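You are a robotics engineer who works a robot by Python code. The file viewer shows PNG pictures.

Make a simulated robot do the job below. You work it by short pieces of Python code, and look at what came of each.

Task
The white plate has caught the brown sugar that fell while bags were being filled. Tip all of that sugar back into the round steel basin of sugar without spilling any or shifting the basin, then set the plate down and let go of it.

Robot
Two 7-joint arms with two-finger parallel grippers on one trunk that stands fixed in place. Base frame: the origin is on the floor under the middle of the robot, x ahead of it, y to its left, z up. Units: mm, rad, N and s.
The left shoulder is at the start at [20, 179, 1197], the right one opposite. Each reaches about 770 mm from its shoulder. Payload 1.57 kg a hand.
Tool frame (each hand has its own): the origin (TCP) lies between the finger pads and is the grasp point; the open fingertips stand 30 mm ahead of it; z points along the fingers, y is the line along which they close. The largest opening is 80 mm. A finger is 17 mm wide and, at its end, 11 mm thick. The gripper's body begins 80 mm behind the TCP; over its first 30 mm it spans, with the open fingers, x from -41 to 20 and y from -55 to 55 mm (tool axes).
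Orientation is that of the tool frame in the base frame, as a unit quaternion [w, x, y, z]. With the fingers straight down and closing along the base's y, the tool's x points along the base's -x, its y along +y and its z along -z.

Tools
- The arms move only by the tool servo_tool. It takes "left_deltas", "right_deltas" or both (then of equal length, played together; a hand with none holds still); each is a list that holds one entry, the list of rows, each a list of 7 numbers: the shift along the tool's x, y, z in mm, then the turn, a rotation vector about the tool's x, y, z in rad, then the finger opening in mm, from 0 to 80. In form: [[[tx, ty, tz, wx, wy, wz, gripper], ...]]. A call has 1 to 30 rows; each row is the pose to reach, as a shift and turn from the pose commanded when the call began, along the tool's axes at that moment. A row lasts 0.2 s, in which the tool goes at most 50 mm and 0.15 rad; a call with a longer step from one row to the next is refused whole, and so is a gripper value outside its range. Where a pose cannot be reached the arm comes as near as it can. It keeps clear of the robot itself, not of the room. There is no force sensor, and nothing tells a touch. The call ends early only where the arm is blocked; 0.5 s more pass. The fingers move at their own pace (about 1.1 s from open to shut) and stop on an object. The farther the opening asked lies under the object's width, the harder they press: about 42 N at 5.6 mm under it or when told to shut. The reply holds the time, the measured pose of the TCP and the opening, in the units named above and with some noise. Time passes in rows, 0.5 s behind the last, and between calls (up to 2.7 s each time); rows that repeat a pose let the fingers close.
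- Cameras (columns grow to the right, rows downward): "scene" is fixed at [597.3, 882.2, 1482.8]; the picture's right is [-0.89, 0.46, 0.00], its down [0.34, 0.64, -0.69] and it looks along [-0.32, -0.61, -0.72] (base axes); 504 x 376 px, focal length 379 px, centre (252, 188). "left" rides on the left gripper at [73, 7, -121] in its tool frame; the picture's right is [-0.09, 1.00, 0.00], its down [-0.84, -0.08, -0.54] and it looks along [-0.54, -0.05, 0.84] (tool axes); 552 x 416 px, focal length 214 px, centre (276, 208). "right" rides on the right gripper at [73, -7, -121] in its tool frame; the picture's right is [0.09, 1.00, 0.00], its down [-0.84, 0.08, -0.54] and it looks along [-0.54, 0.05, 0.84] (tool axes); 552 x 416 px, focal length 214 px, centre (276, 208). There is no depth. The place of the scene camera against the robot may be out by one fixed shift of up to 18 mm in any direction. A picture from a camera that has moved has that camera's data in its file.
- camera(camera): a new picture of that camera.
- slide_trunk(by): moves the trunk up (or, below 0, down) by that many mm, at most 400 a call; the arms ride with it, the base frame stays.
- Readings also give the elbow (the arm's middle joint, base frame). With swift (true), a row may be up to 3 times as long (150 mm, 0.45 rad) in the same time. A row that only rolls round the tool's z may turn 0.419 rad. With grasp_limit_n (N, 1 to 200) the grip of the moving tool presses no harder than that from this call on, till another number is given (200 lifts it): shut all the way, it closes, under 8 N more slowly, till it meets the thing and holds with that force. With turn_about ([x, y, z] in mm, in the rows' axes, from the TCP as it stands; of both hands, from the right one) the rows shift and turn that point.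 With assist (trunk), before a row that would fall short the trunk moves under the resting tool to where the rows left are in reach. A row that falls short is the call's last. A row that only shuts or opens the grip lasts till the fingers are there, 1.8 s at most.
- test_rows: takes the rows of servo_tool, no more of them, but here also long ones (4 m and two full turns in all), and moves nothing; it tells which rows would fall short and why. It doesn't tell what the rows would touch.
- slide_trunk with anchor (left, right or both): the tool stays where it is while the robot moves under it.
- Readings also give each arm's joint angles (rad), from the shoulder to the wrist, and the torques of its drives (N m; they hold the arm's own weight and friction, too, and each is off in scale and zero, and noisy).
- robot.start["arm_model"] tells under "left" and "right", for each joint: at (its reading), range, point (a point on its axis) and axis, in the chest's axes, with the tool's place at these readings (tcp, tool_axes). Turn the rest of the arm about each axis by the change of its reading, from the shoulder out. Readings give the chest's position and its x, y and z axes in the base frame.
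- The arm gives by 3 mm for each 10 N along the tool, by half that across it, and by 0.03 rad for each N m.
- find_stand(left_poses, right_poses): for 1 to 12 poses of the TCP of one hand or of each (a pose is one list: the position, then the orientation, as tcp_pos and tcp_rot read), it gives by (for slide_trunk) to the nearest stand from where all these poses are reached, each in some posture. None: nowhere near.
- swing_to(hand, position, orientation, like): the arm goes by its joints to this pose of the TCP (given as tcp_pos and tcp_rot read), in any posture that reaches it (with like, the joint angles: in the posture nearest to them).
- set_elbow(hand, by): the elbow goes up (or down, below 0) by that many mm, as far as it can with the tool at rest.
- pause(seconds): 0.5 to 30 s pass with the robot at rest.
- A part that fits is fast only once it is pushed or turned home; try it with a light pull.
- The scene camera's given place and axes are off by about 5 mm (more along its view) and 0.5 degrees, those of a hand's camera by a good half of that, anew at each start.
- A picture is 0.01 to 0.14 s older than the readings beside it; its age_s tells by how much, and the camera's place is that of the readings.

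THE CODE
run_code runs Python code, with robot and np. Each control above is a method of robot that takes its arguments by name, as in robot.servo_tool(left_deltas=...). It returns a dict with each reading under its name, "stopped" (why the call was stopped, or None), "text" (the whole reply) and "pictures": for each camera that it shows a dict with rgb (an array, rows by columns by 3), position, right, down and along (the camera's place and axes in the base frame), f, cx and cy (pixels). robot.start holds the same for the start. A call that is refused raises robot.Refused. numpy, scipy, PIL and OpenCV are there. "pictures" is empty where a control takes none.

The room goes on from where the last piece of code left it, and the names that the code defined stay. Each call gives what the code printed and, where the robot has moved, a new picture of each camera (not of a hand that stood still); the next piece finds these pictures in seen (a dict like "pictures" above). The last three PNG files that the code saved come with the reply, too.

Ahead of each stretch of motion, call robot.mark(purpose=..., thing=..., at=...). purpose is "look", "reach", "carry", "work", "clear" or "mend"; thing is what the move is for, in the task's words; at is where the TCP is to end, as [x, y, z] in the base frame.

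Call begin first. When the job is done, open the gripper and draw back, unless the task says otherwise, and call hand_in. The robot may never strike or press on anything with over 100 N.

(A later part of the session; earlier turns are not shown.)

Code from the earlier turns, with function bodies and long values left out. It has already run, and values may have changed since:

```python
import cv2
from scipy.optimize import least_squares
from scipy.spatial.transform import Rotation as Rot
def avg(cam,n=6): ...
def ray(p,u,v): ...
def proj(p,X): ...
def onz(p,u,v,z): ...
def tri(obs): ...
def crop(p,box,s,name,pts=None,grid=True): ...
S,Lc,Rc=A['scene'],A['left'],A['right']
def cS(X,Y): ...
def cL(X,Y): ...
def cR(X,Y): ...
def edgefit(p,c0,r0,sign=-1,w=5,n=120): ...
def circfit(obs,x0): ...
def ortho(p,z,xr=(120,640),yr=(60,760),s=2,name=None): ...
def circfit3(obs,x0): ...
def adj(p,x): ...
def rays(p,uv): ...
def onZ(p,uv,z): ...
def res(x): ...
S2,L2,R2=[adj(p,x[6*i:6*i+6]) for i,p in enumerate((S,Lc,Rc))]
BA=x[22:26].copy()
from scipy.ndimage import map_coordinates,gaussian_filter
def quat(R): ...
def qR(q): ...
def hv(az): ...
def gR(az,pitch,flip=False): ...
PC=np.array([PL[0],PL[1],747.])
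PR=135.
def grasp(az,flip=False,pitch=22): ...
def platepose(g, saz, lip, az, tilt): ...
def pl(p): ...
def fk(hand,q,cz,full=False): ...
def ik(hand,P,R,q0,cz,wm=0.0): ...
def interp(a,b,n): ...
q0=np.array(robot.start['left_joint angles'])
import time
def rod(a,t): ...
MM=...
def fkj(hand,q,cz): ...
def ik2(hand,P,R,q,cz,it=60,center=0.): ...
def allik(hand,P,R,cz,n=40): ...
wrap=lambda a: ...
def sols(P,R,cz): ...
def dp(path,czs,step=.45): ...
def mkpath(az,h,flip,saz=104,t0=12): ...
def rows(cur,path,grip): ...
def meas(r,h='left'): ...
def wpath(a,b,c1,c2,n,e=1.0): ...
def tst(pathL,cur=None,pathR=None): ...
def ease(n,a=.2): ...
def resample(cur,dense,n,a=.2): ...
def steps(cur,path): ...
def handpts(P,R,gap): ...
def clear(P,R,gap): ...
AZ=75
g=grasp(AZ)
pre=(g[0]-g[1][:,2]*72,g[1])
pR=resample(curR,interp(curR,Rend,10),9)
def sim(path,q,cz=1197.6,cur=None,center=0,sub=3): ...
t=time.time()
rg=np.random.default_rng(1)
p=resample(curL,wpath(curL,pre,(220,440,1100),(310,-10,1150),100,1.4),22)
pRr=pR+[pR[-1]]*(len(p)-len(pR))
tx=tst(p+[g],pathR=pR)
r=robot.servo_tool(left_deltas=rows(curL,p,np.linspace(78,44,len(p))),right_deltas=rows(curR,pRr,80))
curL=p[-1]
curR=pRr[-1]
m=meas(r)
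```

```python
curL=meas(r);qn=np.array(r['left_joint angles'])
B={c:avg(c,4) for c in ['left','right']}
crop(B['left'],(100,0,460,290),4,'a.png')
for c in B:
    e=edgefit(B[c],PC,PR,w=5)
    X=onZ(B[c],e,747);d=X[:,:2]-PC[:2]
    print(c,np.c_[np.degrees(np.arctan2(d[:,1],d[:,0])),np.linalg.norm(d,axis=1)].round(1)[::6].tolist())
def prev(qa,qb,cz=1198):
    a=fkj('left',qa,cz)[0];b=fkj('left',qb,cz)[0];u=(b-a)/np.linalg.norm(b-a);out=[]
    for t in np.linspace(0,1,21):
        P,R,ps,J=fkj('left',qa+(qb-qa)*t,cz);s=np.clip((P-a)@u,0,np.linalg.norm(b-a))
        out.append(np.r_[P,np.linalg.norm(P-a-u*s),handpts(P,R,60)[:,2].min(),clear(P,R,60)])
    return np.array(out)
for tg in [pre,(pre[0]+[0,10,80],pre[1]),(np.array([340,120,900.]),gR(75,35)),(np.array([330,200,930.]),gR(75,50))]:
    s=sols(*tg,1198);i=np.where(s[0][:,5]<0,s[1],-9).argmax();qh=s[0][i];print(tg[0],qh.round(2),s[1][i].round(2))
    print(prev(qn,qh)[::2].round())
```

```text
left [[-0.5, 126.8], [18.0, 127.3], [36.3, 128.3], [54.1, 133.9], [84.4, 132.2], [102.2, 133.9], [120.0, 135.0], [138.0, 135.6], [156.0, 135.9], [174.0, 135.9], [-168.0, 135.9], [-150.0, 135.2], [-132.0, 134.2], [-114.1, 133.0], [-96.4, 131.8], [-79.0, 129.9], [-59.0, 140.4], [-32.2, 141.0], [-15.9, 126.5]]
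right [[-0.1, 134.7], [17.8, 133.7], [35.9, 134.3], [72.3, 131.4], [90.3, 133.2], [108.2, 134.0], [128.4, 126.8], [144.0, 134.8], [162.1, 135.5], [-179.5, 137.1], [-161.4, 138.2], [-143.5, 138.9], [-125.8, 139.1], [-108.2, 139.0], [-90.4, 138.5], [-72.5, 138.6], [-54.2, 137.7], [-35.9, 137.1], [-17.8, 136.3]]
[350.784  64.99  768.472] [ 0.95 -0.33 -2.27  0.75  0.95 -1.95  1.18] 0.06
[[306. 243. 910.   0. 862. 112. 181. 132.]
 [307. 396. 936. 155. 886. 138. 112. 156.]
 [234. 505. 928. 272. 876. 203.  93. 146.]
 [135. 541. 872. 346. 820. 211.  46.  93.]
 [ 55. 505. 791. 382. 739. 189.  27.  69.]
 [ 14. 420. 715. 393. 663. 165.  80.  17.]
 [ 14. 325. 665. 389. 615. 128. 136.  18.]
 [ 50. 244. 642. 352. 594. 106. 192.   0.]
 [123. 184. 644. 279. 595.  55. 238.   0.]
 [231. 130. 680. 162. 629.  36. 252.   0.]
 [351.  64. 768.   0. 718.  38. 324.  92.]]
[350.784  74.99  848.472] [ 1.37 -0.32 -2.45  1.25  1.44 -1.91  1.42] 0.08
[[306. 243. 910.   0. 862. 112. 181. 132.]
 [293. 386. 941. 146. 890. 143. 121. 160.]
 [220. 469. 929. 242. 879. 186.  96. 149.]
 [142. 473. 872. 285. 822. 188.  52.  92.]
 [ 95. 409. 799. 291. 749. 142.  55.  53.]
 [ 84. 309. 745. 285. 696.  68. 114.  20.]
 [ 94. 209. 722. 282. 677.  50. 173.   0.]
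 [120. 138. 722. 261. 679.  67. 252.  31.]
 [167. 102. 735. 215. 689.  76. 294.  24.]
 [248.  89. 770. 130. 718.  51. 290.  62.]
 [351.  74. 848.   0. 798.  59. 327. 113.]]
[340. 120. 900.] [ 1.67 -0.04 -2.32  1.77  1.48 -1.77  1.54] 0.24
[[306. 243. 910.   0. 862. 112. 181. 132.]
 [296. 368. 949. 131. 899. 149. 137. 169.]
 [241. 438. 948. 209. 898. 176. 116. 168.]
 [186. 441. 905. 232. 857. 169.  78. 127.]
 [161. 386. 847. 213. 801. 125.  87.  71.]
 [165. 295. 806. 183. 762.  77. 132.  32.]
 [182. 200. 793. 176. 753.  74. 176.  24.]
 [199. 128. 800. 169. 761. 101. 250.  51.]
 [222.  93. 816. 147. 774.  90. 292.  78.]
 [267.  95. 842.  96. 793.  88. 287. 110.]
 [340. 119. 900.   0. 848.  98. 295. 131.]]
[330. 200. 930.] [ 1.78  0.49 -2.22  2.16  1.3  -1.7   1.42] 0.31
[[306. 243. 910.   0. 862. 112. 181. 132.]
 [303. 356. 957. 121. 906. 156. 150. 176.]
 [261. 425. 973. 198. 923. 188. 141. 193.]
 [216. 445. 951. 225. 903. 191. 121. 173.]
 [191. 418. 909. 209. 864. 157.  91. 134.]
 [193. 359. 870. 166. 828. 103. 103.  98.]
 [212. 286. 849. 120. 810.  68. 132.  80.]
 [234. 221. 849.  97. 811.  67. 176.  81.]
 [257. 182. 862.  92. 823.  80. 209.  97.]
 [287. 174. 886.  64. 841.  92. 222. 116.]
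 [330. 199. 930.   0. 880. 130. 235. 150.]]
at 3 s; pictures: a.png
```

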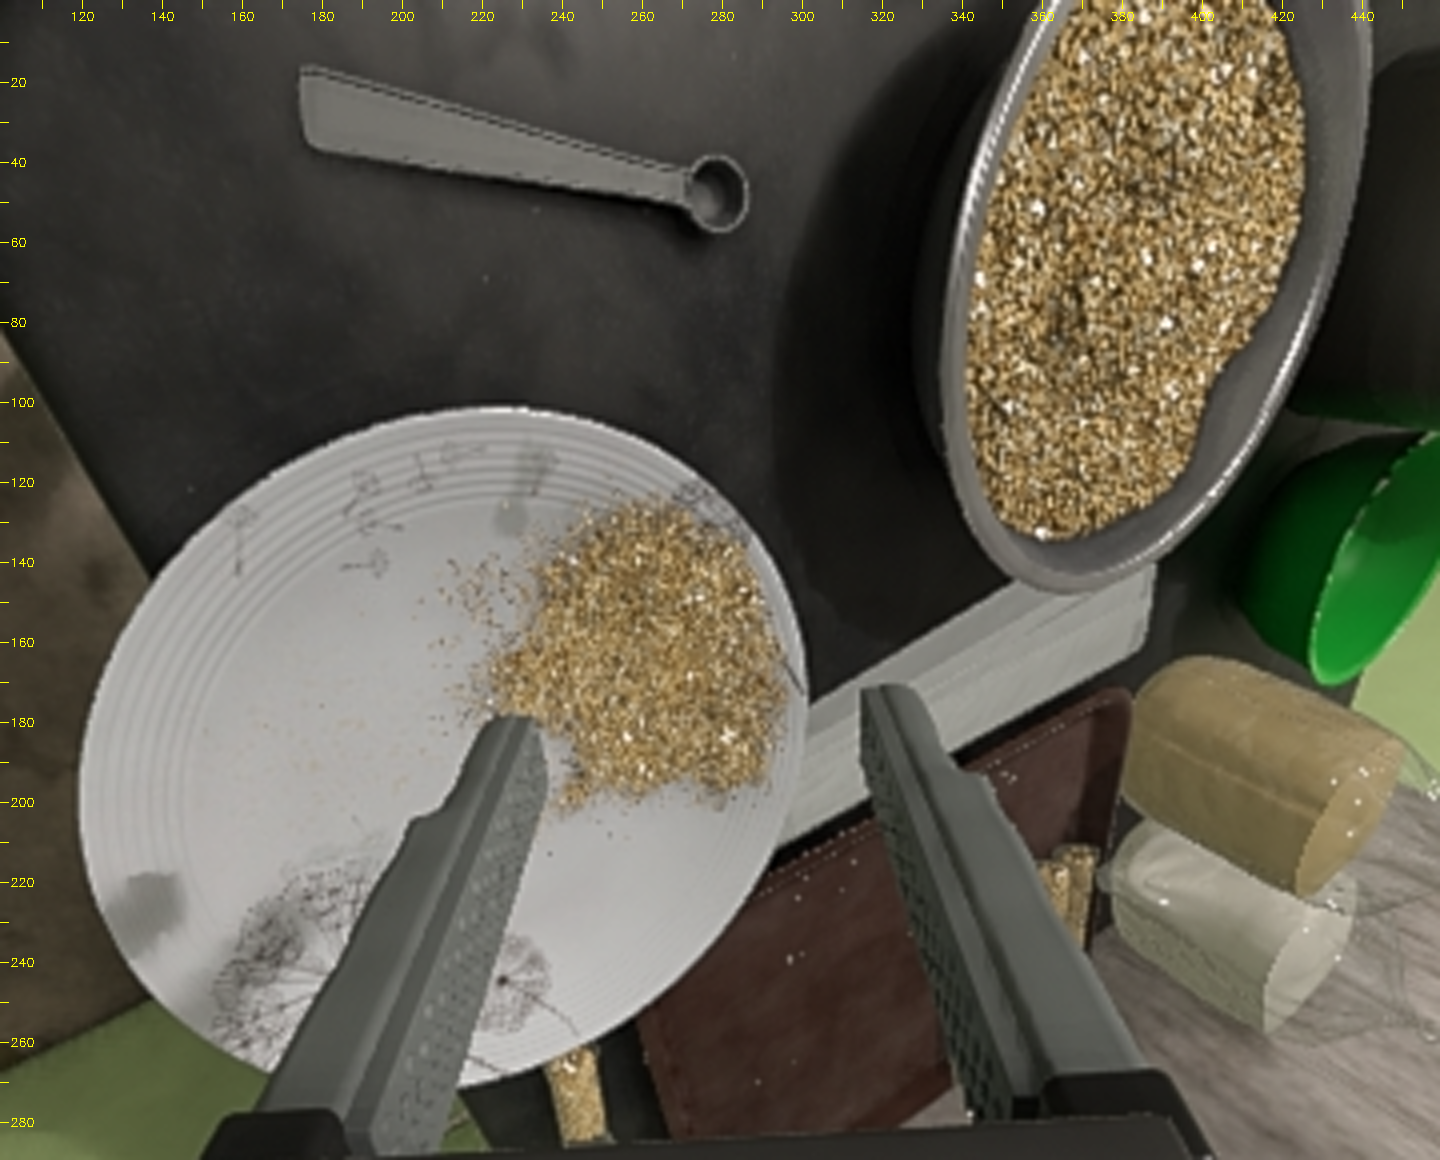

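```python
tg=(np.array([345,110,915.]),gR(75,35))
s=sols(*tg,1198);i=np.where(s[0][:,5]<0,s[1],-9).argmax();qh=s[0][i];print(qh.round(2),s[1][i])
robot.mark(purpose='mend',thing='white plate',at=[float(v) for v in tg[0]])
try:
    r=robot.swing_to(hand='left',position=[float(v) for v in tg[0]],orientation=quat(tg[1]),like=[float(v) for v in qh])
    print(r['text'])
except robot.Refused as e: print('refused',e)
```

```text
[ 1.73 -0.08 -2.33  1.76  1.54 -1.75  1.52] 0.23883177288902457
refused it found no way there; nothing moved
at 3 s; pictures: scene
```

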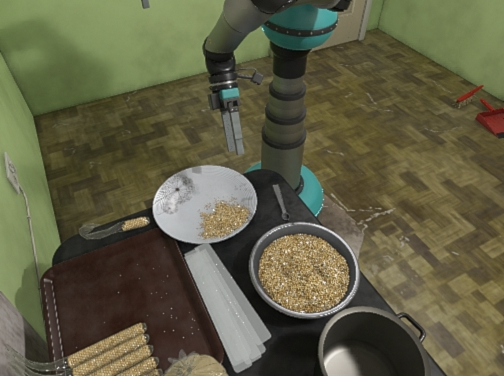

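```python
def fkP(Q,cz=1198):
    pt,ax,at,tcp,TA,_=MM['left'];n=len(Q);R=np.tile(np.eye(3),(n,1,1));t=np.tile([0,0,cz],(n,1)).astype(float)
    for i in range(7):
        Ri=Rot.from_rotvec(np.outer(Q[:,i]-at[i],ax[i])).as_matrix()
        t=np.einsum('nij,nj->ni',R,pt[i]-Ri@pt[i])+t;R=R@Ri
    return R@tcp+t,R@TA
T=np.linspace(0,1,17)[:,None]
C=[]
for x in (270,310,350,390):
 for y in (100,150,200,250,300):
  for z in (870,910,950,990):
   for az in (45,75,105):
    for pit in (30,45,60,75):
        tg=(np.array([x,y,z],float),gR(az,pit));s=sols(*tg,1198)
        if s is None: continue
        Q,m,el=s;k=np.where((m>.08)&(Q[:,5]<0)&(Q[:,1]<1.1)&(Q[:,0]>.8)&(Q[:,2]<-1.0))[0][::2]
        for i in k:
            P,R=fkP(qn+(Q[i]-qn)*T);a,b=P[0],P[-1];L=np.linalg.norm(b-a);u=(b-a)/L
            dev=np.linalg.norm(P-a-np.outer(np.clip((P-a)@u,0,L),u),axis=1).max();sink=min(a[2],b[2])-P[:,2].min()
            if dev<190 and sink<44 and P[:,2].min()>850:
                C.append((np.linalg.norm(np.diff(P,axis=0),axis=1).sum()+np.linalg.norm(b-pre[0])+200*Rot.from_matrix(tg[1].T@pre[1]).magnitude(),x,y,z,az,pit,dev,sink,m[i],Q[i]))
C.sort(key=lambda c:c[0]);print(len(C))
for c in C[:15]: print(np.round(c[:9],2),c[9].round(2))
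```

```text
320
[989.11 270.   100.   950.    75.    75.   188.01  18.61   0.19] [ 1.74  0.53 -1.93  2.33  1.48 -1.53  1.53]
[993.43 270.   100.   950.    75.    60.   189.31  34.92   0.27] [ 1.81  0.26 -2.05  2.24  1.56 -1.62  1.67]
[996.83 270.   150.   990.    75.    60.   189.29   4.05   0.13] [ 1.98  0.46 -2.08  2.39  1.61 -1.61  1.56]
[997.15 270.   100.   950.    75.    75.   183.73  18.89   0.19] [ 1.84  0.49 -2.03  2.33  1.52 -1.43  1.53]
[997.79 270.   150.   950.    75.    75.   188.8   14.24   0.1 ] [ 1.99  0.63 -2.21  2.41  1.48 -1.33  1.43]
[1003.47  270.    100.    910.     45.     75.    188.61   42.56    0.12] [ 1.75  0.5  -2.13  2.4   1.21 -1.38  1.16]
[1004.09  270.    100.    990.     75.     60.    187.29   10.49    0.24] [ 1.86  0.31 -1.93  2.27  1.65 -1.72  1.63]
[1004.83  270.    100.    950.     75.     60.    184.92   32.56    0.27] [ 1.9   0.22 -2.12  2.24  1.59 -1.53  1.66]
[1005.6   270.    100.    990.     75.     75.    189.31    0.      0.17] [ 1.67  0.58 -1.69  2.34  1.57 -1.73  1.5 ]
[1006.84  270.    100.    990.     75.     75.    185.53    0.      0.17] [ 1.78  0.56 -1.8   2.34  1.6  -1.63  1.5 ]
[1009.08  270.    150.    990.     75.     75.    187.92    0.      0.09] [ 2.05  0.69 -2.1   2.43  1.61 -1.42  1.37]
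[1009.77  270.    150.    990.     75.     45.    189.6    23.13    0.21] [ 2.    0.19 -2.18  2.3   1.67 -1.69  1.69]
[1010.19  270.    100.    950.     75.     75.    180.41   18.13    0.19] [ 1.93  0.44 -2.12  2.33  1.55 -1.33  1.54]
[1010.78  270.    150.    950.     75.     60.    186.36   29.16    0.16] [ 2.    0.34 -2.27  2.36  1.53 -1.43  1.62]
[1011.83  270.    150.    990.     75.     60.    185.23    4.01    0.13] [ 2.07  0.41 -2.16  2.39  1.64 -1.51  1.56]
at 3 s; pictures: none, as the robot has not moved
```

```python
c=C[7];tg=(np.array(c[1:4],float),gR(c[4],c[5]));print(prev(qn,c[9])[::2].round())
robot.mark(purpose='mend',thing='white plate',at=[float(v) for v in tg[0]])
try:
    r=robot.swing_to(hand='left',position=[float(v) for v in tg[0]],orientation=quat(tg[1]),like=[float(v) for v in c[9]])
    print(r['text'])
except robot.Refused as e: print('refused',e)
```

```text
[[306. 243. 910.   0. 862. 112. 181. 132.]
 [298. 349. 954. 115. 905. 155. 154. 175.]
 [256. 403. 963. 176. 915. 173. 139. 185.]
 [220. 401. 936. 181. 892. 159. 119. 162.]
 [210. 348. 899. 142. 860. 118. 124. 130.]
 [221. 263. 878.  93. 844.  95. 167. 114.]
 [235. 171. 882.  72. 848. 112. 233. 118.]
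 [237.  97. 900.  59. 864. 138. 302. 142.]
 [232.  58. 917.  65. 884. 162. 349. 173.]
 [238.  60. 928.  55. 890. 170. 346. 189.]
 [270.  99. 950.   0. 903. 172. 321. 199.]]
refused it found no way there; nothing moved
at 3 s; pictures: scene
```

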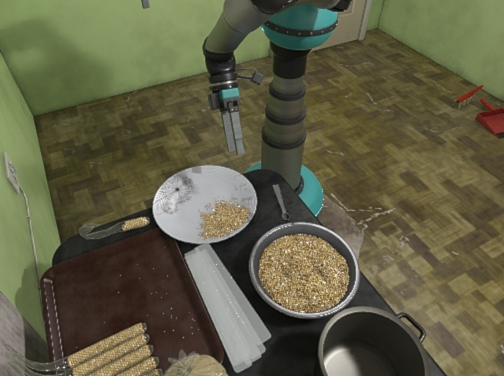

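```python
seenk=set();cand=[]
for c in C:
    k=c[1:6]
    if c[3]>=910 and c[8]>.12 and c[4]<=75 and k not in seenk:
        best=min([d for d in C if d[1:6]==k and d[8]>.12],key=lambda d:d[6]);seenk.add(k);cand.append(best)
print(len(cand))
done=False
for c in cand[:40]:
    tg=(np.array(c[1:4],float),gR(c[4],c[5]))
    robot.mark(purpose='mend',thing='white plate',at=[float(v) for v in tg[0]])
    try:
        r=robot.swing_to(hand='left',position=[float(v) for v in tg[0]],orientation=quat(tg[1]),like=[float(v) for v in c[9]])
        print(np.round(c[:9],2),c[9].round(2));print(r['text']);done=True;break
    except robot.Refused as e: print(np.round(c[1:9],2),e)
```

```text
48
[270.   100.   950.    75.    75.   159.8   14.72   0.16] it found no way there; nothing moved
[270.   100.   950.    75.    60.   156.47  24.16   0.16] it found no way there; nothing moved
[270.   150.   990.    75.    60.   162.     4.36   0.13] it found no way there; nothing moved
[270.   100.   990.    75.    60.   153.33   0.     0.2 ] it found no way there; nothing moved
[270.   100.   990.    75.    75.   154.55   0.     0.17] it found no way there; nothing moved
[270.   150.   990.    75.    45.   164.46  19.34   0.17] it found no way there; nothing moved
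[270.   150.   950.    75.    60.   175.21  28.97   0.16] it found no way there; nothing moved
[270.   150.   910.    75.    75.   187.37  42.41   0.14] it found no way there; nothing moved
[310.   100.   950.    75.    75.   168.7   25.6    0.13] it found no way there; nothing moved
[270.   100.   990.    75.    45.   158.47  14.29   0.16] it found no way there; nothing moved
[310.   100.   950.    75.    60.   172.33  37.58   0.17] it found no way there; nothing moved
[310.   100.   950.    45.    75.   169.24  21.74   0.15] it found no way there; nothing moved
[270.   100.   910.    75.    75.   167.88  40.74   0.13] it found no way there; nothing moved
[310.   100.   990.    45.    60.   153.34   1.87   0.12] it found no way there; nothing moved
[310.   150.   950.    75.    60.   183.96  38.86   0.15] it found no way there; nothing moved
[310.   100.   950.    45.    60.   163.58  28.73   0.13] it found no way there; nothing moved
[310.   100.   990.    75.    75.   163.81   4.29   0.14] it found no way there; nothing moved
[310.   100.   990.    75.    60.   161.17  14.83   0.14] it found no way there; nothing moved
[310.   100.   990.    45.    75.   163.55   0.     0.16] it found no way there; nothing moved
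[310.   150.   990.    75.    60.   178.19  16.08   0.16] it found no way there; nothing moved
[270.   150.   990.    75.    30.   176.24  39.53   0.15] it found no way there; nothing moved
[310.   150.   950.    75.    75.   187.3   25.23   0.18] it found no way there; nothing moved
[310.   150.   990.    75.    45.   175.77  30.94   0.12] it found no way there; nothing moved
[310.   150.   990.    75.    75.   183.19   3.15   0.17] it found no way there; nothing moved
[310.   150.   950.    45.    75.   185.93  20.94   0.14] it found no way there; nothing moved
[310.   100.   990.    75.    45.   167.18  30.87   0.15] it found no way there; nothing moved
[310.   150.   990.    45.    75.   183.53   0.     0.13] it found no way there; nothing moved
[350.   100.   950.    45.    75.   179.61  32.33   0.17] it found no way there; nothing moved
[350.   100.   950.    75.    75.   177.71  38.82   0.12] it found no way there; nothing moved
[310.   100.   990.    45.    45.   160.04  16.75   0.16] it found no way there; nothing moved
[1065.42  310.    300.    990.     75.     60.    186.81    0.      0.14] [ 2.21  1.01 -2.42  2.37  1.31 -1.58  1.01]
time_s: 10.0
left_tcp_pos: [309.4, 300.8, 989.9]
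left_tcp_rot: [0.035, 0.126, 0.958, 0.254]
left_finger_gap: 58.7
left_joint angles: [2.162, 1.051, -2.361, 2.367, 1.288, -1.616, 0.991]
left_joint torques: [6.82, -4.58, 3.91, -0.41, -0.41, -0.18, -0.24]
left_elbow: [165.7, 420.6, 1273.2]
right_tcp_pos: [367.7, -178.7, 1130.1]
right_tcp_rot: [0.0, 0.0, 1.0, 0.0]
right_finger_gap: 80.1
right_joint angles: [1.909, 0.892, -1.506, 1.881, -1.262, 1.813, -2.108]
right_joint torques: [10.44, -1.77, 5.37, -1.02, 0.04, 0.03, 0.03]
right_elbow: [214.0, -388.7, 1268.0]
trunk travel left (down, up): [-250.0, 320.0]
chest position: [-0.2, -0.4, 1198.1]
chest axes: [[1.0, 0.0, 0.0001], [0.0, 1.0, -0.0001], [-0.0001, 0.0001, 1.0]]
at 10 s; pictures: scene, left
```

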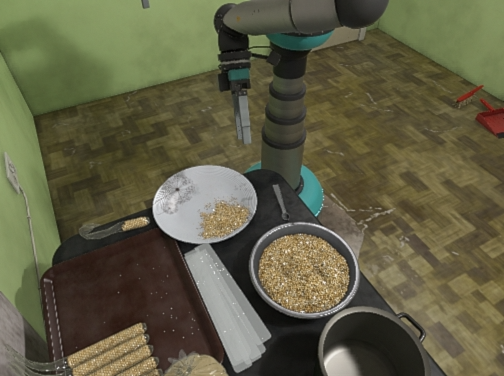

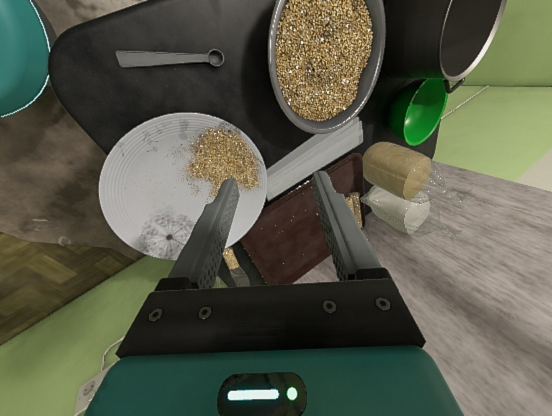

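```python
curL=meas(r);qn=np.array(r['left_joint angles'])
C3=avg('left',4)
views=[('S',S),('L',Lc),('R',Rc),('L',B['left']),('R',B['right']),('L',C3)]
def fingermask(p,uv):
    # drop edge points on the gripper
    return uv
PE=[];BE=[]
for k,(n,p) in enumerate(views):
    pp={0:S2,1:L2,2:R2}.get(k,p)
    cz={3:[PC[0]-3,PC[1],741],5:[PC[0]-2,PC[1],742]}.get(k,PC)
    e=edgefit(pp,cz,PR,w=4);PE.append(e)
    b=edgefit(pp,BA[:3] if k<3 else BA[:3]-[0,0,4],BA[3],w=3.5) if k!=4 else np.zeros((0,2));BE.append(b)
crop(B['left'],(100,0,460,290),4,'a.png',pts=[((255,0,0),PE[3]),((0,255,255),BE[3])])
crop(C3,(80,0,420,280),4,'b.png',pts=[((255,0,0),PE[5]),((0,255,255),BE[5])])
crop(Lc,(110,0,400,210),4,'c.png',pts=[((255,0,0),PE[1]),((0,255,255),BE[1])])
```

```text
at 10 s; pictures: a.png, b.png, c.png
```

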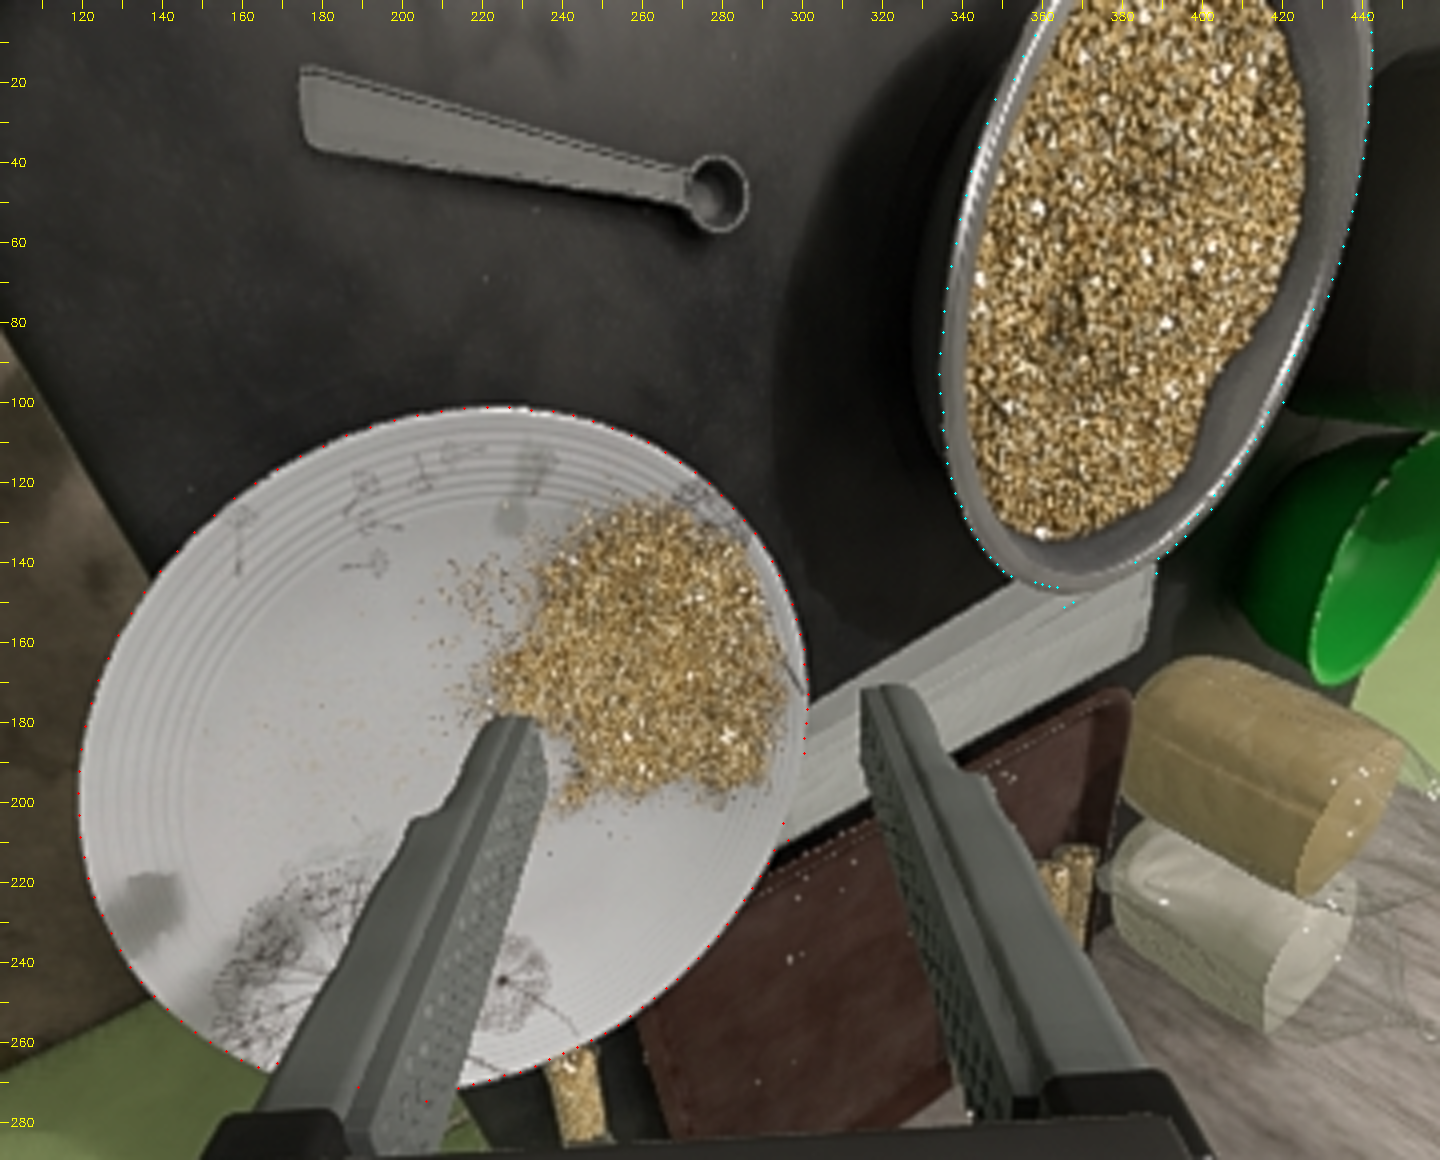

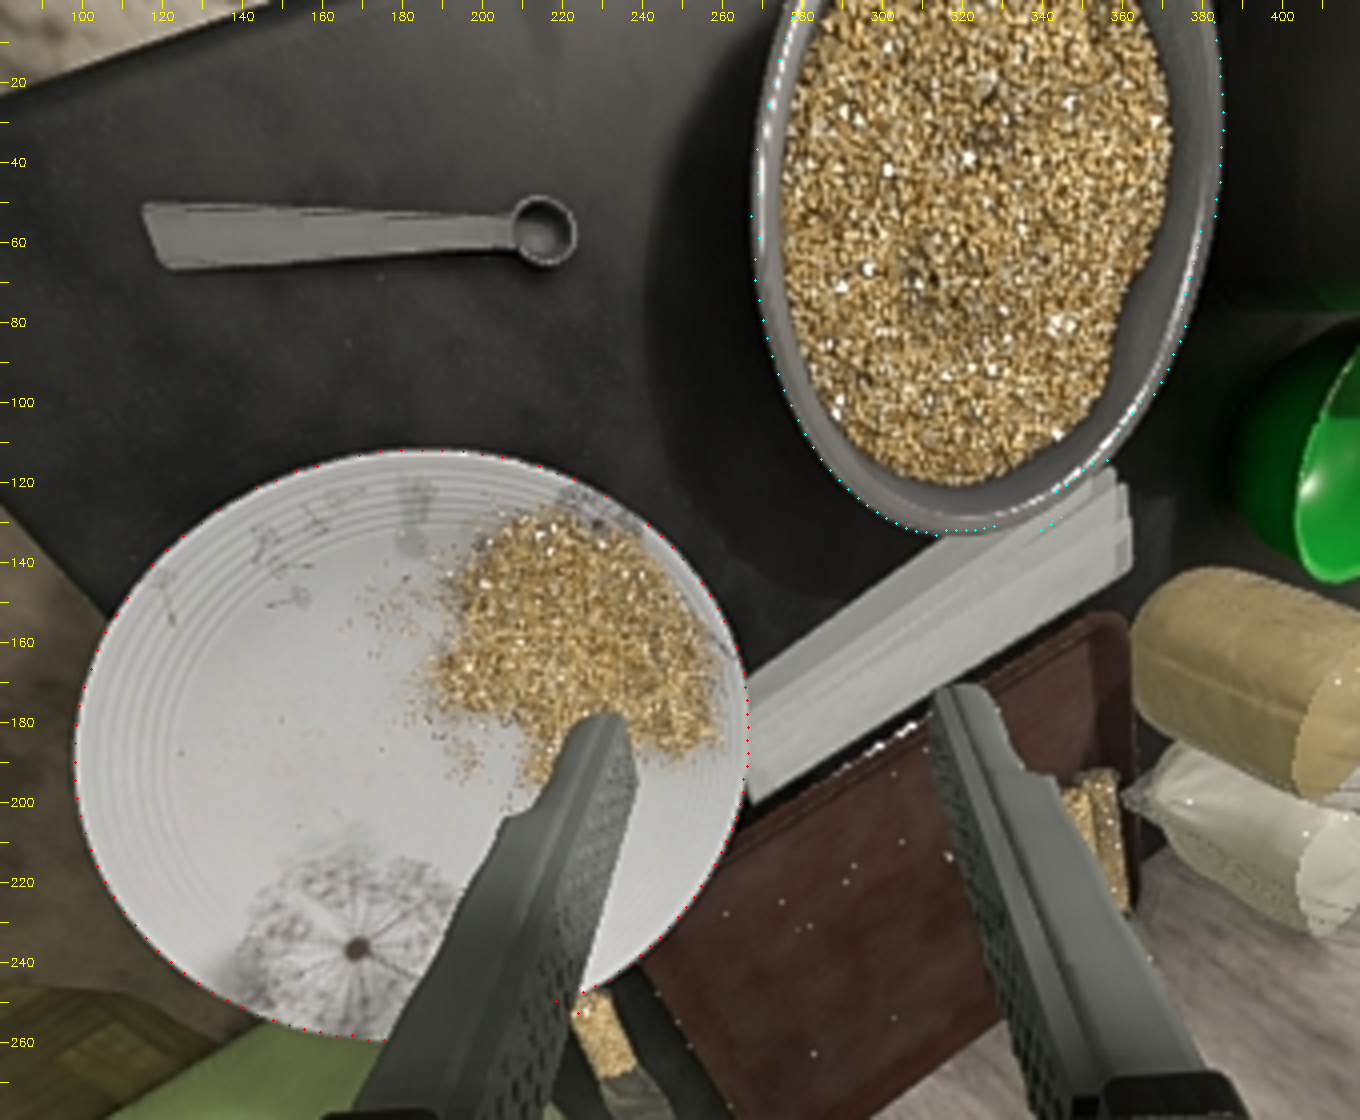

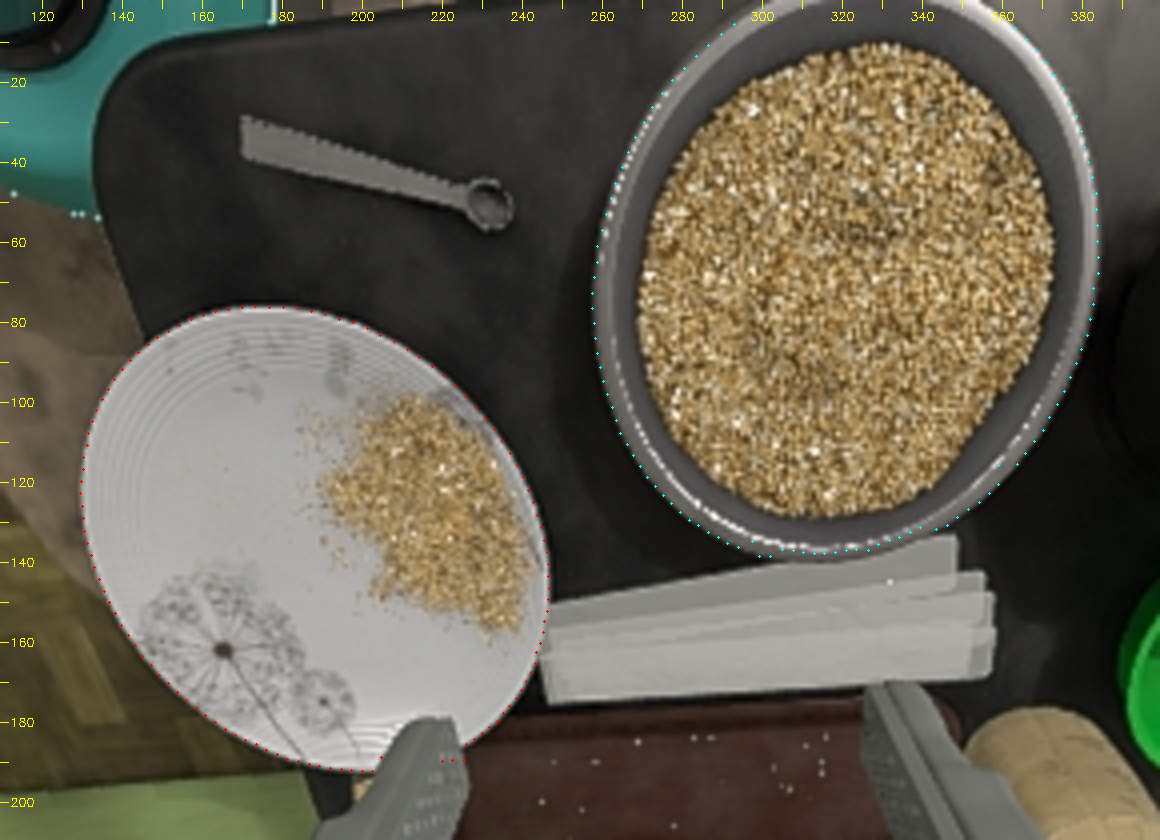

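```python
def adjc(p,x):
    # x: shift and turn in the camera's own axes, relative focal error
    q=dict(p);M=np.c_[p['right'],p['down'],p['along']]
    q['position']=p['position']+M@x[:3];M2=M@Rot.from_rotvec(x[3:6]).as_matrix()
    q['right'],q['down'],q['along']=M2.T;q['f']=p['f']*(1+x[6]);return q
def c4(X,Y,x0): return (x0+X/4-.5,Y/4-.5)
FT={'dand':{0:cS(284,296),1:cL(279,812),2:cR(219,692),5:c4(358,948,80)},
 'dand2':{0:cS(237,411),1:cL(404,877),2:cR(312,785),3:c4(502,980,100)},
 'spoon':{0:cS(934,458),1:cL(611,257),2:cR(906,156),3:c4(716,193,100),5:c4(544,232,80)},
 'se1':{0:cS(889,266),1:cL(303,146),3:c4(302,66,100),5:c4(143,203,80)},
 'bagc':{0:cS(327,692),1:cL(686,880),2:cR(590,843),5:c4(752,805,80)},
 'bagf':{1:cL(1238,846),2:cR(1128,901),3:c4(1146,645,100),5:c4(1133,568,80)}}
idx={'S':0,'L':1,'R':2}
def circres(c,uv,cir):
    if len(uv)==0: return np.zeros(0)
    X=onZ(c,uv,cir[2]);d=X[:,:2]-cir[:2];n=np.linalg.norm(d,axis=1)
    Y=X.copy();Y[:,:2]=cir[:2]+d/n[:,None]*cir[3]
    T=Y.copy();T[:,:2]+=np.c_[-d[:,1],d[:,0]]/n[:,None]
    a=proj(c,Y);t=proj(c,T)-a;t/=np.linalg.norm(t,axis=1)[:,None]
    return (uv-a)[:,0]*t[:,1]-(uv-a)[:,1]*t[:,0]
def bundle(views,PE,BE,FT,fs=.003):
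    nv=len(views)
    def cams(x): return [adjc(p,x[7*idx[n]:7*idx[n]+7]+np.r_[x[29+6*k:35+6*k],0]) for k,(n,p) in enumerate(views)]
    def res(x):
        cs=cams(x);r=[x[0:3]/10,x[3:6]/.007,x[7:10]/2,x[10:13]/.004,x[14:17]/2,x[17:20]/.004,x[[6,13,20]]/fs,(x[29:29+6*nv].reshape(-1,6)/[.5,.5,.5,.001,.001,.001]).ravel()]
        rr=[]
        for c,e,b in zip(cs,PE,BE): rr+=[circres(c,e,x[21:25])/.7,circres(c,b,x[25:29])/1.5]
        for j,k in enumerate(FT):
            X=x[29+6*nv+3*j:][:3]
            for v,uv in FT[k].items(): rr.append((proj(cs[v],X)-uv)/.5)
        rr=np.concatenate(rr);return np.r_[np.concatenate(r),np.sign(rr)*np.sqrt(np.log1p(rr**2))]
    x0=np.r_[np.zeros(21),PC,PR,BA,np.zeros(6*nv),np.concatenate([tri([(views[v][1],*uv) for v,uv in FT[k].items()])[0] for k in FT])]
    o=least_squares(res,x0,x_scale='jac');x=o.x
    print(x[:21].reshape(3,7).round(4));print('plate',x[21:25],'basin',x[25:29],'cost',o.cost);print({k:x[29+6*nv+3*j:][:3].round(1) for j,k in enumerate(FT)})
    cs=cams(x);print([round(np.median(abs(circres(c,e,x[21:25]))),2) for c,e in zip(cs,PE)])
    print('sd',np.sqrt(np.diag(np.linalg.inv(o.jac.T@o.jac)))[21:29])
    return x,cs
xb,cs=bundle(views,PE,BE,FT,1e-5)
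xb2,cs2=bundle(views,PE,BE,FT,.01)
```

```text
[[ -7.926  -2.055 -14.649  -0.008   0.011   0.002  -0.   ]
 [  1.922   0.229  -4.525  -0.007  -0.001  -0.007  -0.   ]
 [  0.233   0.633   2.558   0.     -0.      0.001   0.   ]]
plate [401.706 247.78  743.483 136.397] basin [293.649 549.569 776.178 118.887] cost 127.15090329204894
{'dand': array([448.6, 162. , 729.6]), 'dand2': array([490.3, 215.2, 727.7]), 'spoon': array([233.2, 380.2, 726.2]), 'se1': array([187.6, 266.6, 720.4]), 'bagc': array([508.2, 365.5, 721.2]), 'bagf': array([513.9, 663.5, 719.6])}
[np.float64(0.1), np.float64(0.12), np.float64(0.17), np.float64(0.11), np.float64(0.15), np.float64(0.1)]
sd [1.546 1.141 1.295 0.309 1.7   1.129 1.284 0.336]
[[ -8.638  -1.498 -12.078  -0.008   0.011   0.002  -0.003]
 [  1.988   0.413  -3.585  -0.007  -0.001  -0.007   0.   ]
 [ -0.036   0.543   1.3    -0.      0.001   0.001   0.007]]
plate [402.468 247.974 742.965 136.362] basin [294.4   549.608 775.706 118.824] cost 126.04865097579338
{'dand': array([449.4, 162.3, 729.1]), 'dand2': array([491.1, 215.4, 727.2]), 'spoon': array([234. , 380.4, 725.8]), 'se1': array([188.5, 266.8, 719.9]), 'bagc': array([508.9, 365.7, 720.7]), 'bagf': array([514.8, 663.7, 718.9])}
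[np.float64(0.1), np.float64(0.12), np.float64(0.18), np.float64(0.1), np.float64(0.15), np.float64(0.09)]
sd [1.663 1.16  1.395 0.33  1.832 1.194 1.388 0.352]
at 10 s; pictures: none, as the robot has not moved
```

```python
PC=xb[21:24].copy();PR=xb[24];BA=xb[25:29].copy()
G=[cv2.cvtColor(c['rgb'],cv2.COLOR_RGB2GRAY).astype(float) for c in cs]
G=[gaussian_filter(g_,.7)-gaussian_filter(g_,3) for g_ in G]
for (a0,a1),vs in [((-85,-55),(0,1,2,5)),((-60,-15),(0,1,2)),((140,215),(1,2,3,5)),((215,270),(3,5))]:
  out=[]
  for r0 in range(84,132,6):
    th=np.radians(np.arange(a0,a1,.5));rr=np.arange(r0-4,r0+4.1,.5);TT,RR=np.meshgrid(th,rr)
    zs=np.arange(718,750,.25);sc=[]
    for z in zs:
        X=np.stack([PC[0]+RR*np.cos(TT),PC[1]+RR*np.sin(TT),z+.38*(RR-r0)],-1).reshape(-1,3)
        v=[map_coordinates(G[i],proj(cs[i],X)[:,::-1].T,order=1) for i in vs]
        Cc=np.corrcoef(v);sc.append((Cc.sum()-len(vs))/(len(vs)**2-len(vs)))
    out.append((r0,float(zs[np.argmax(sc)]),round(float(max(sc)),2)))
  print(a0,a1,out)
print('edge',onZ(cs[3],[c4(0,330,100),c4(150,570,100)],718.5),onZ(cs[5],[c4(0,505,80),c4(110,615,80)],718.5),onZ(cs[2],[cR(365,0),cR(305,280),cR(170,1000)],712))
# sugar level in the basin
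for r0 in [(0,40),(40,70),(70,88)]:
    th=np.radians(np.arange(-60,60+180,2));TT,RR=np.meshgrid(th,np.arange(*r0,1.5));zs=np.arange(735,780,1);sc=[]
    for z in zs:
        X=np.stack([BA[0]+RR*np.cos(TT),BA[1]+RR*np.sin(TT),z+0*RR],-1).reshape(-1,3)
        v=[map_coordinates(G[i],proj(cs[i],X)[:,::-1].T,order=1) for i in (0,1,5)];sc.append(np.corrcoef(v).sum())
    print(r0,zs[np.argmax(sc)],max(sc))
```

```text
-85 -55 [(84, 725.5, 0.91), (90, 727.25, 0.93), (96, 728.75, 0.98), (102, 730.75, 0.96), (108, 733.0, 0.87), (114, 737.0, 0.88), (120, 738.25, 0.77), (126, 742.25, 0.74)]
-60 -15 [(84, 725.25, 0.71), (90, 726.25, 0.81), (96, 728.25, 0.78), (102, 730.5, 0.7), (108, 735.25, 0.73), (114, 737.0, 0.91), (120, 738.75, 0.87), (126, 741.5, 0.9)]
140 215 [(84, 728.75, 0.22), (90, 729.75, 0.4), (96, 728.5, 0.63), (102, 730.5, 0.62), (108, 733.75, 0.62), (114, 736.0, 0.76), (120, 739.0, 0.81), (126, 742.25, 0.71)]
215 270 [(84, 727.25, 0.79), (90, 729.75, 0.9), (96, 730.75, 0.88), (102, 730.75, 0.84), (108, 734.0, 0.7), (114, 736.75, 0.39), (120, 739.5, 0.32), (126, 718.25, 0.41)]
edge [[226.058 174.085 718.5  ]
 [288.193 175.643 718.5  ]] [[241.76  175.605 718.5  ]
 [283.943 177.86  718.5  ]] [[207.366 171.77  712.   ]
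 [289.761 169.166 712.   ]
 [624.929 169.459 712.   ]]
(0, 40) 767 4.415994608611251
(40, 70) 757 4.402887571920234
(70, 88) 759 4.729902480589226
at 10 s; pictures: none, as the robot has not moved
```

```python
def grasp(az,flip=False,pitch=23):
    return np.r_[PC[:2],739.]-hv(az)*125,gR(az,pitch,flip)
g=grasp(AZ);pre=(g[0]-g[1][:,2]*68,g[1])
W0=curL[0]-curL[1][:,2]*210;print(W0)
p=resample(curL,wpath(curL,pre,(300,80,1130),(315,-80,1020),100,1.1),15)
for (P,R),(q,e,m,ps) in zip(p,sim(p,qn,cur=curL)): print(P.round(),clear(P,R,44),q.round(2),round(e),round(sols(P,R,1198)[1].max(),2))
tx=tst(p+[g]);print(tx,steps(curL,p))
assert tx.startswith('every')
robot.mark(purpose='reach',thing='white plate',at=[float(v) for v in pre[0]])
r=robot.servo_tool(left_deltas=rows(curL,p,np.linspace(57,40,len(p))))
print(r['text']);curL=p[-1]
m=meas(r);print(m[0]-curL[0],Rot.from_matrix(m[1]@curL[1].T).as_rotvec())
```

```text
[ 281.859  200.391 1172.272]
[311. 295. 988.] (195, 216, 215) [ 2.15  1.02 -2.35  2.37  1.29 -1.62  1.02] 0 0.15
[315. 280. 983.] (190, 220, 210) [ 2.1   0.92 -2.33  2.35  1.3  -1.62  1.1 ] 0 0.16
[322. 256. 974.] (180, 227, 200) [ 2.03  0.78 -2.3   2.32  1.32 -1.63  1.22] 0 0.2
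[328. 231. 963.] (169, 236, 189) [ 1.95  0.63 -2.28  2.26  1.33 -1.65  1.32] 0 0.26
[334. 207. 950.] (155, 245, 175) [ 1.88  0.5  -2.26  2.18  1.35 -1.67  1.39] 0 0.31
[339. 184. 935.] (140, 256, 160) [ 1.81  0.37 -2.25  2.09  1.36 -1.7   1.44] 0 0.29
[343. 162. 919.] (124, 266, 144) [ 1.74  0.25 -2.25  1.99  1.37 -1.73  1.48] 0 0.29
[347. 142. 901.] (106, 277, 130) [ 1.67  0.14 -2.26  1.87  1.38 -1.76  1.49] 0 0.28
[350. 123. 881.] (86, 288, 117) [ 1.59  0.03 -2.28  1.73  1.38 -1.79  1.49] 0 0.25
[352. 106. 859.] (65, 298, 106) [ 1.5  -0.07 -2.31  1.58  1.37 -1.81  1.48] 0 0.23
[354.  91. 836.] (46, 307, 98) [ 1.41 -0.16 -2.35  1.41  1.36 -1.82  1.45] 0 0.19
[354.  80. 811.] (33, 316, 94) [ 1.3  -0.25 -2.4   1.22  1.33 -1.83  1.4 ] 0 0.15
[354.  71. 787.] (30, 322, 91) [ 1.18 -0.33 -2.47  1.    1.31 -1.83  1.33] 0 0.11
[353.  68. 772.] (32, 325, 88) [ 1.09 -0.38 -2.51  0.84  1.28 -1.82  1.27] 0 0.08
[353.  67. 766.] (29, 327, 86) [ 1.04 -0.4  -2.53  0.77  1.27 -1.82  1.24] 0 0.08
left hand would fall short: row 15 (row 15: the arm would meet the robot's body; short by 3.0 mm and 0.0 rad; another posture of the arm reaches the last pose; with assist the robot looks for a place from which the rows are in reach) (np.float64(27.8), 0.054)
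Traceback (most recent call last):
  File "code28", line 9, in <module>
    assert tx.startswith('every')
           ~~~~~~~~~~~~~^^^^^^^^^
AssertionError
at 10 s; pictures: scene
```

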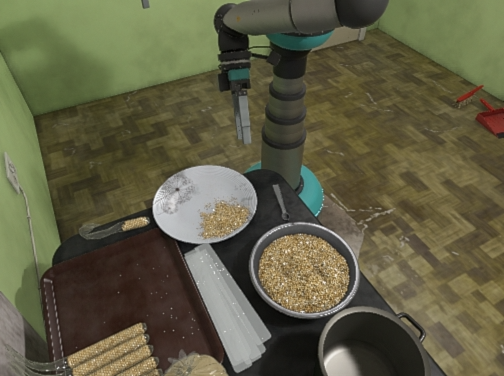

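```python
curL=meas(r)
pre=(g[0]-g[1][:,2]*56,g[1])
p=resample(curL,wpath(curL,pre,(300,80,1130),(320,-90,990),100,1.1),15)
print(np.array([clear(P,R,44) for P,R in p]).T)
tx=tst(p+[g]);print(tx,steps(curL,p))
assert tx.startswith('every')
robot.mark(purpose='reach',thing='white plate',at=[float(v) for v in pre[0]])
r=robot.servo_tool(left_deltas=rows(curL,p,np.linspace(57,40,len(p))))
print(r['text']);curL=p[-1]
m=meas(r);print(m[0]-curL[0],Rot.from_matrix(m[1]@curL[1].T).as_rotvec())
```

```text
[[195 189 179 166 151 135 117  98  78  57  37  25  21  22  20]
 [216 219 226 233 241 250 260 271 281 292 301 309 314 316 316]
 [215 209 199 186 171 155 137 122 108  98  90  86  82  77  75]]
every row is in reach (np.float64(28.1), 0.057)
time_s: 13.7
left_tcp_pos: [357.9, 77.1, 759.3]
left_tcp_rot: [0.07, 0.108, 0.825, 0.55]
left_finger_gap: 40.2
left_joint angles: [0.991, -0.326, -2.372, 0.764, 1.068, -1.876, 1.201]
left_joint torques: [9.72, -4.71, 1.56, -0.21, -0.41, -0.54, -0.21]
left_elbow: [234.3, 65.6, 1028.9]
right_tcp_pos: [367.8, -178.7, 1130.1]
right_tcp_rot: [0.0, 0.0, 1.0, 0.0]
right_finger_gap: 80.1
right_joint angles: [1.915, 0.89, -1.504, 1.876, -1.257, 1.819, -2.11]
right_joint torques: [9.8, -1.55, 5.34, -1.16, 0.04, 0.05, 0.02]
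right_elbow: [215.1, -387.5, 1267.4]
left joints allow a turn about the tool's z of: [0.349, -1.92]
trunk travel left (down, up): [-250.0, 320.0]
chest position: [0.5, -0.2, 1196.1]
chest axes: [[1.0, 0.0, 0.0], [0.0, 1.0, 0.0], [0.0, 0.0, 1.0]]
[ 1.888 -0.147 -1.581] [0.007 0.002 0.004]
at 14 s; pictures: scene, left
```

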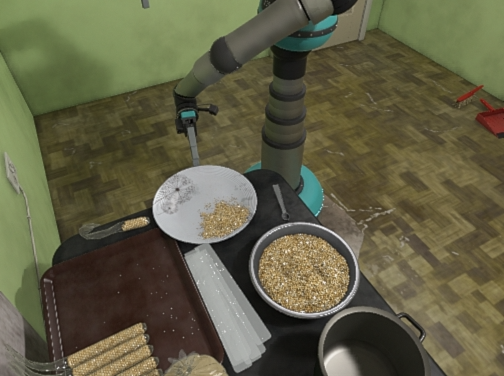

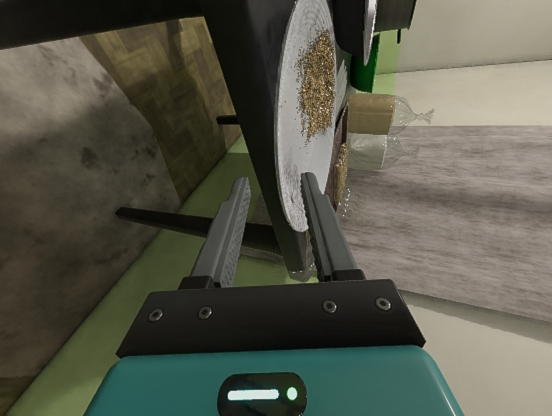

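```python
D4=avg('left',6);r4=r
Lcal=lambda p: adjc(p,xb[7:14]);Scal=lambda p: adjc(p,xb[0:7]);Rcal=lambda p: adjc(p,xb[14:21])
th=np.linspace(0,2*np.pi,240)
def ring(c,rad,R=np.eye(3)): return c+rad*np.c_[np.cos(th),np.sin(th),0*th]@R.T
def tips(m,gap): return m[0]+np.array([[x,s*y,30] for x in (-8.5,8.5) for s in (-1,1) for y in (gap/2,gap/2+11)])@m[1].T
c=Lcal(D4);m=meas(r)
crop(D4,(200,90,370,290),7,'a.png',pts=[((255,0,0),proj(c,ring(PC,PR))),((0,255,255),proj(c,tips(m,40.2))),((255,255,0),proj(D4,tips(m,40.2)))])
crop(D4,(220,0,400,150),7,'b.png',pts=[((255,0,0),proj(c,ring(PC,PR)))])
print(D4['position'],m[1].T@(D4['position']-m[0]),m[1].T@(c['position']-m[0]))
```

```text
[258.3  -9.7 812.2] [  74.316    6.495 -121.193] [  76.39     8.622 -125.116]
at 14 s; pictures: a.png, b.png
```

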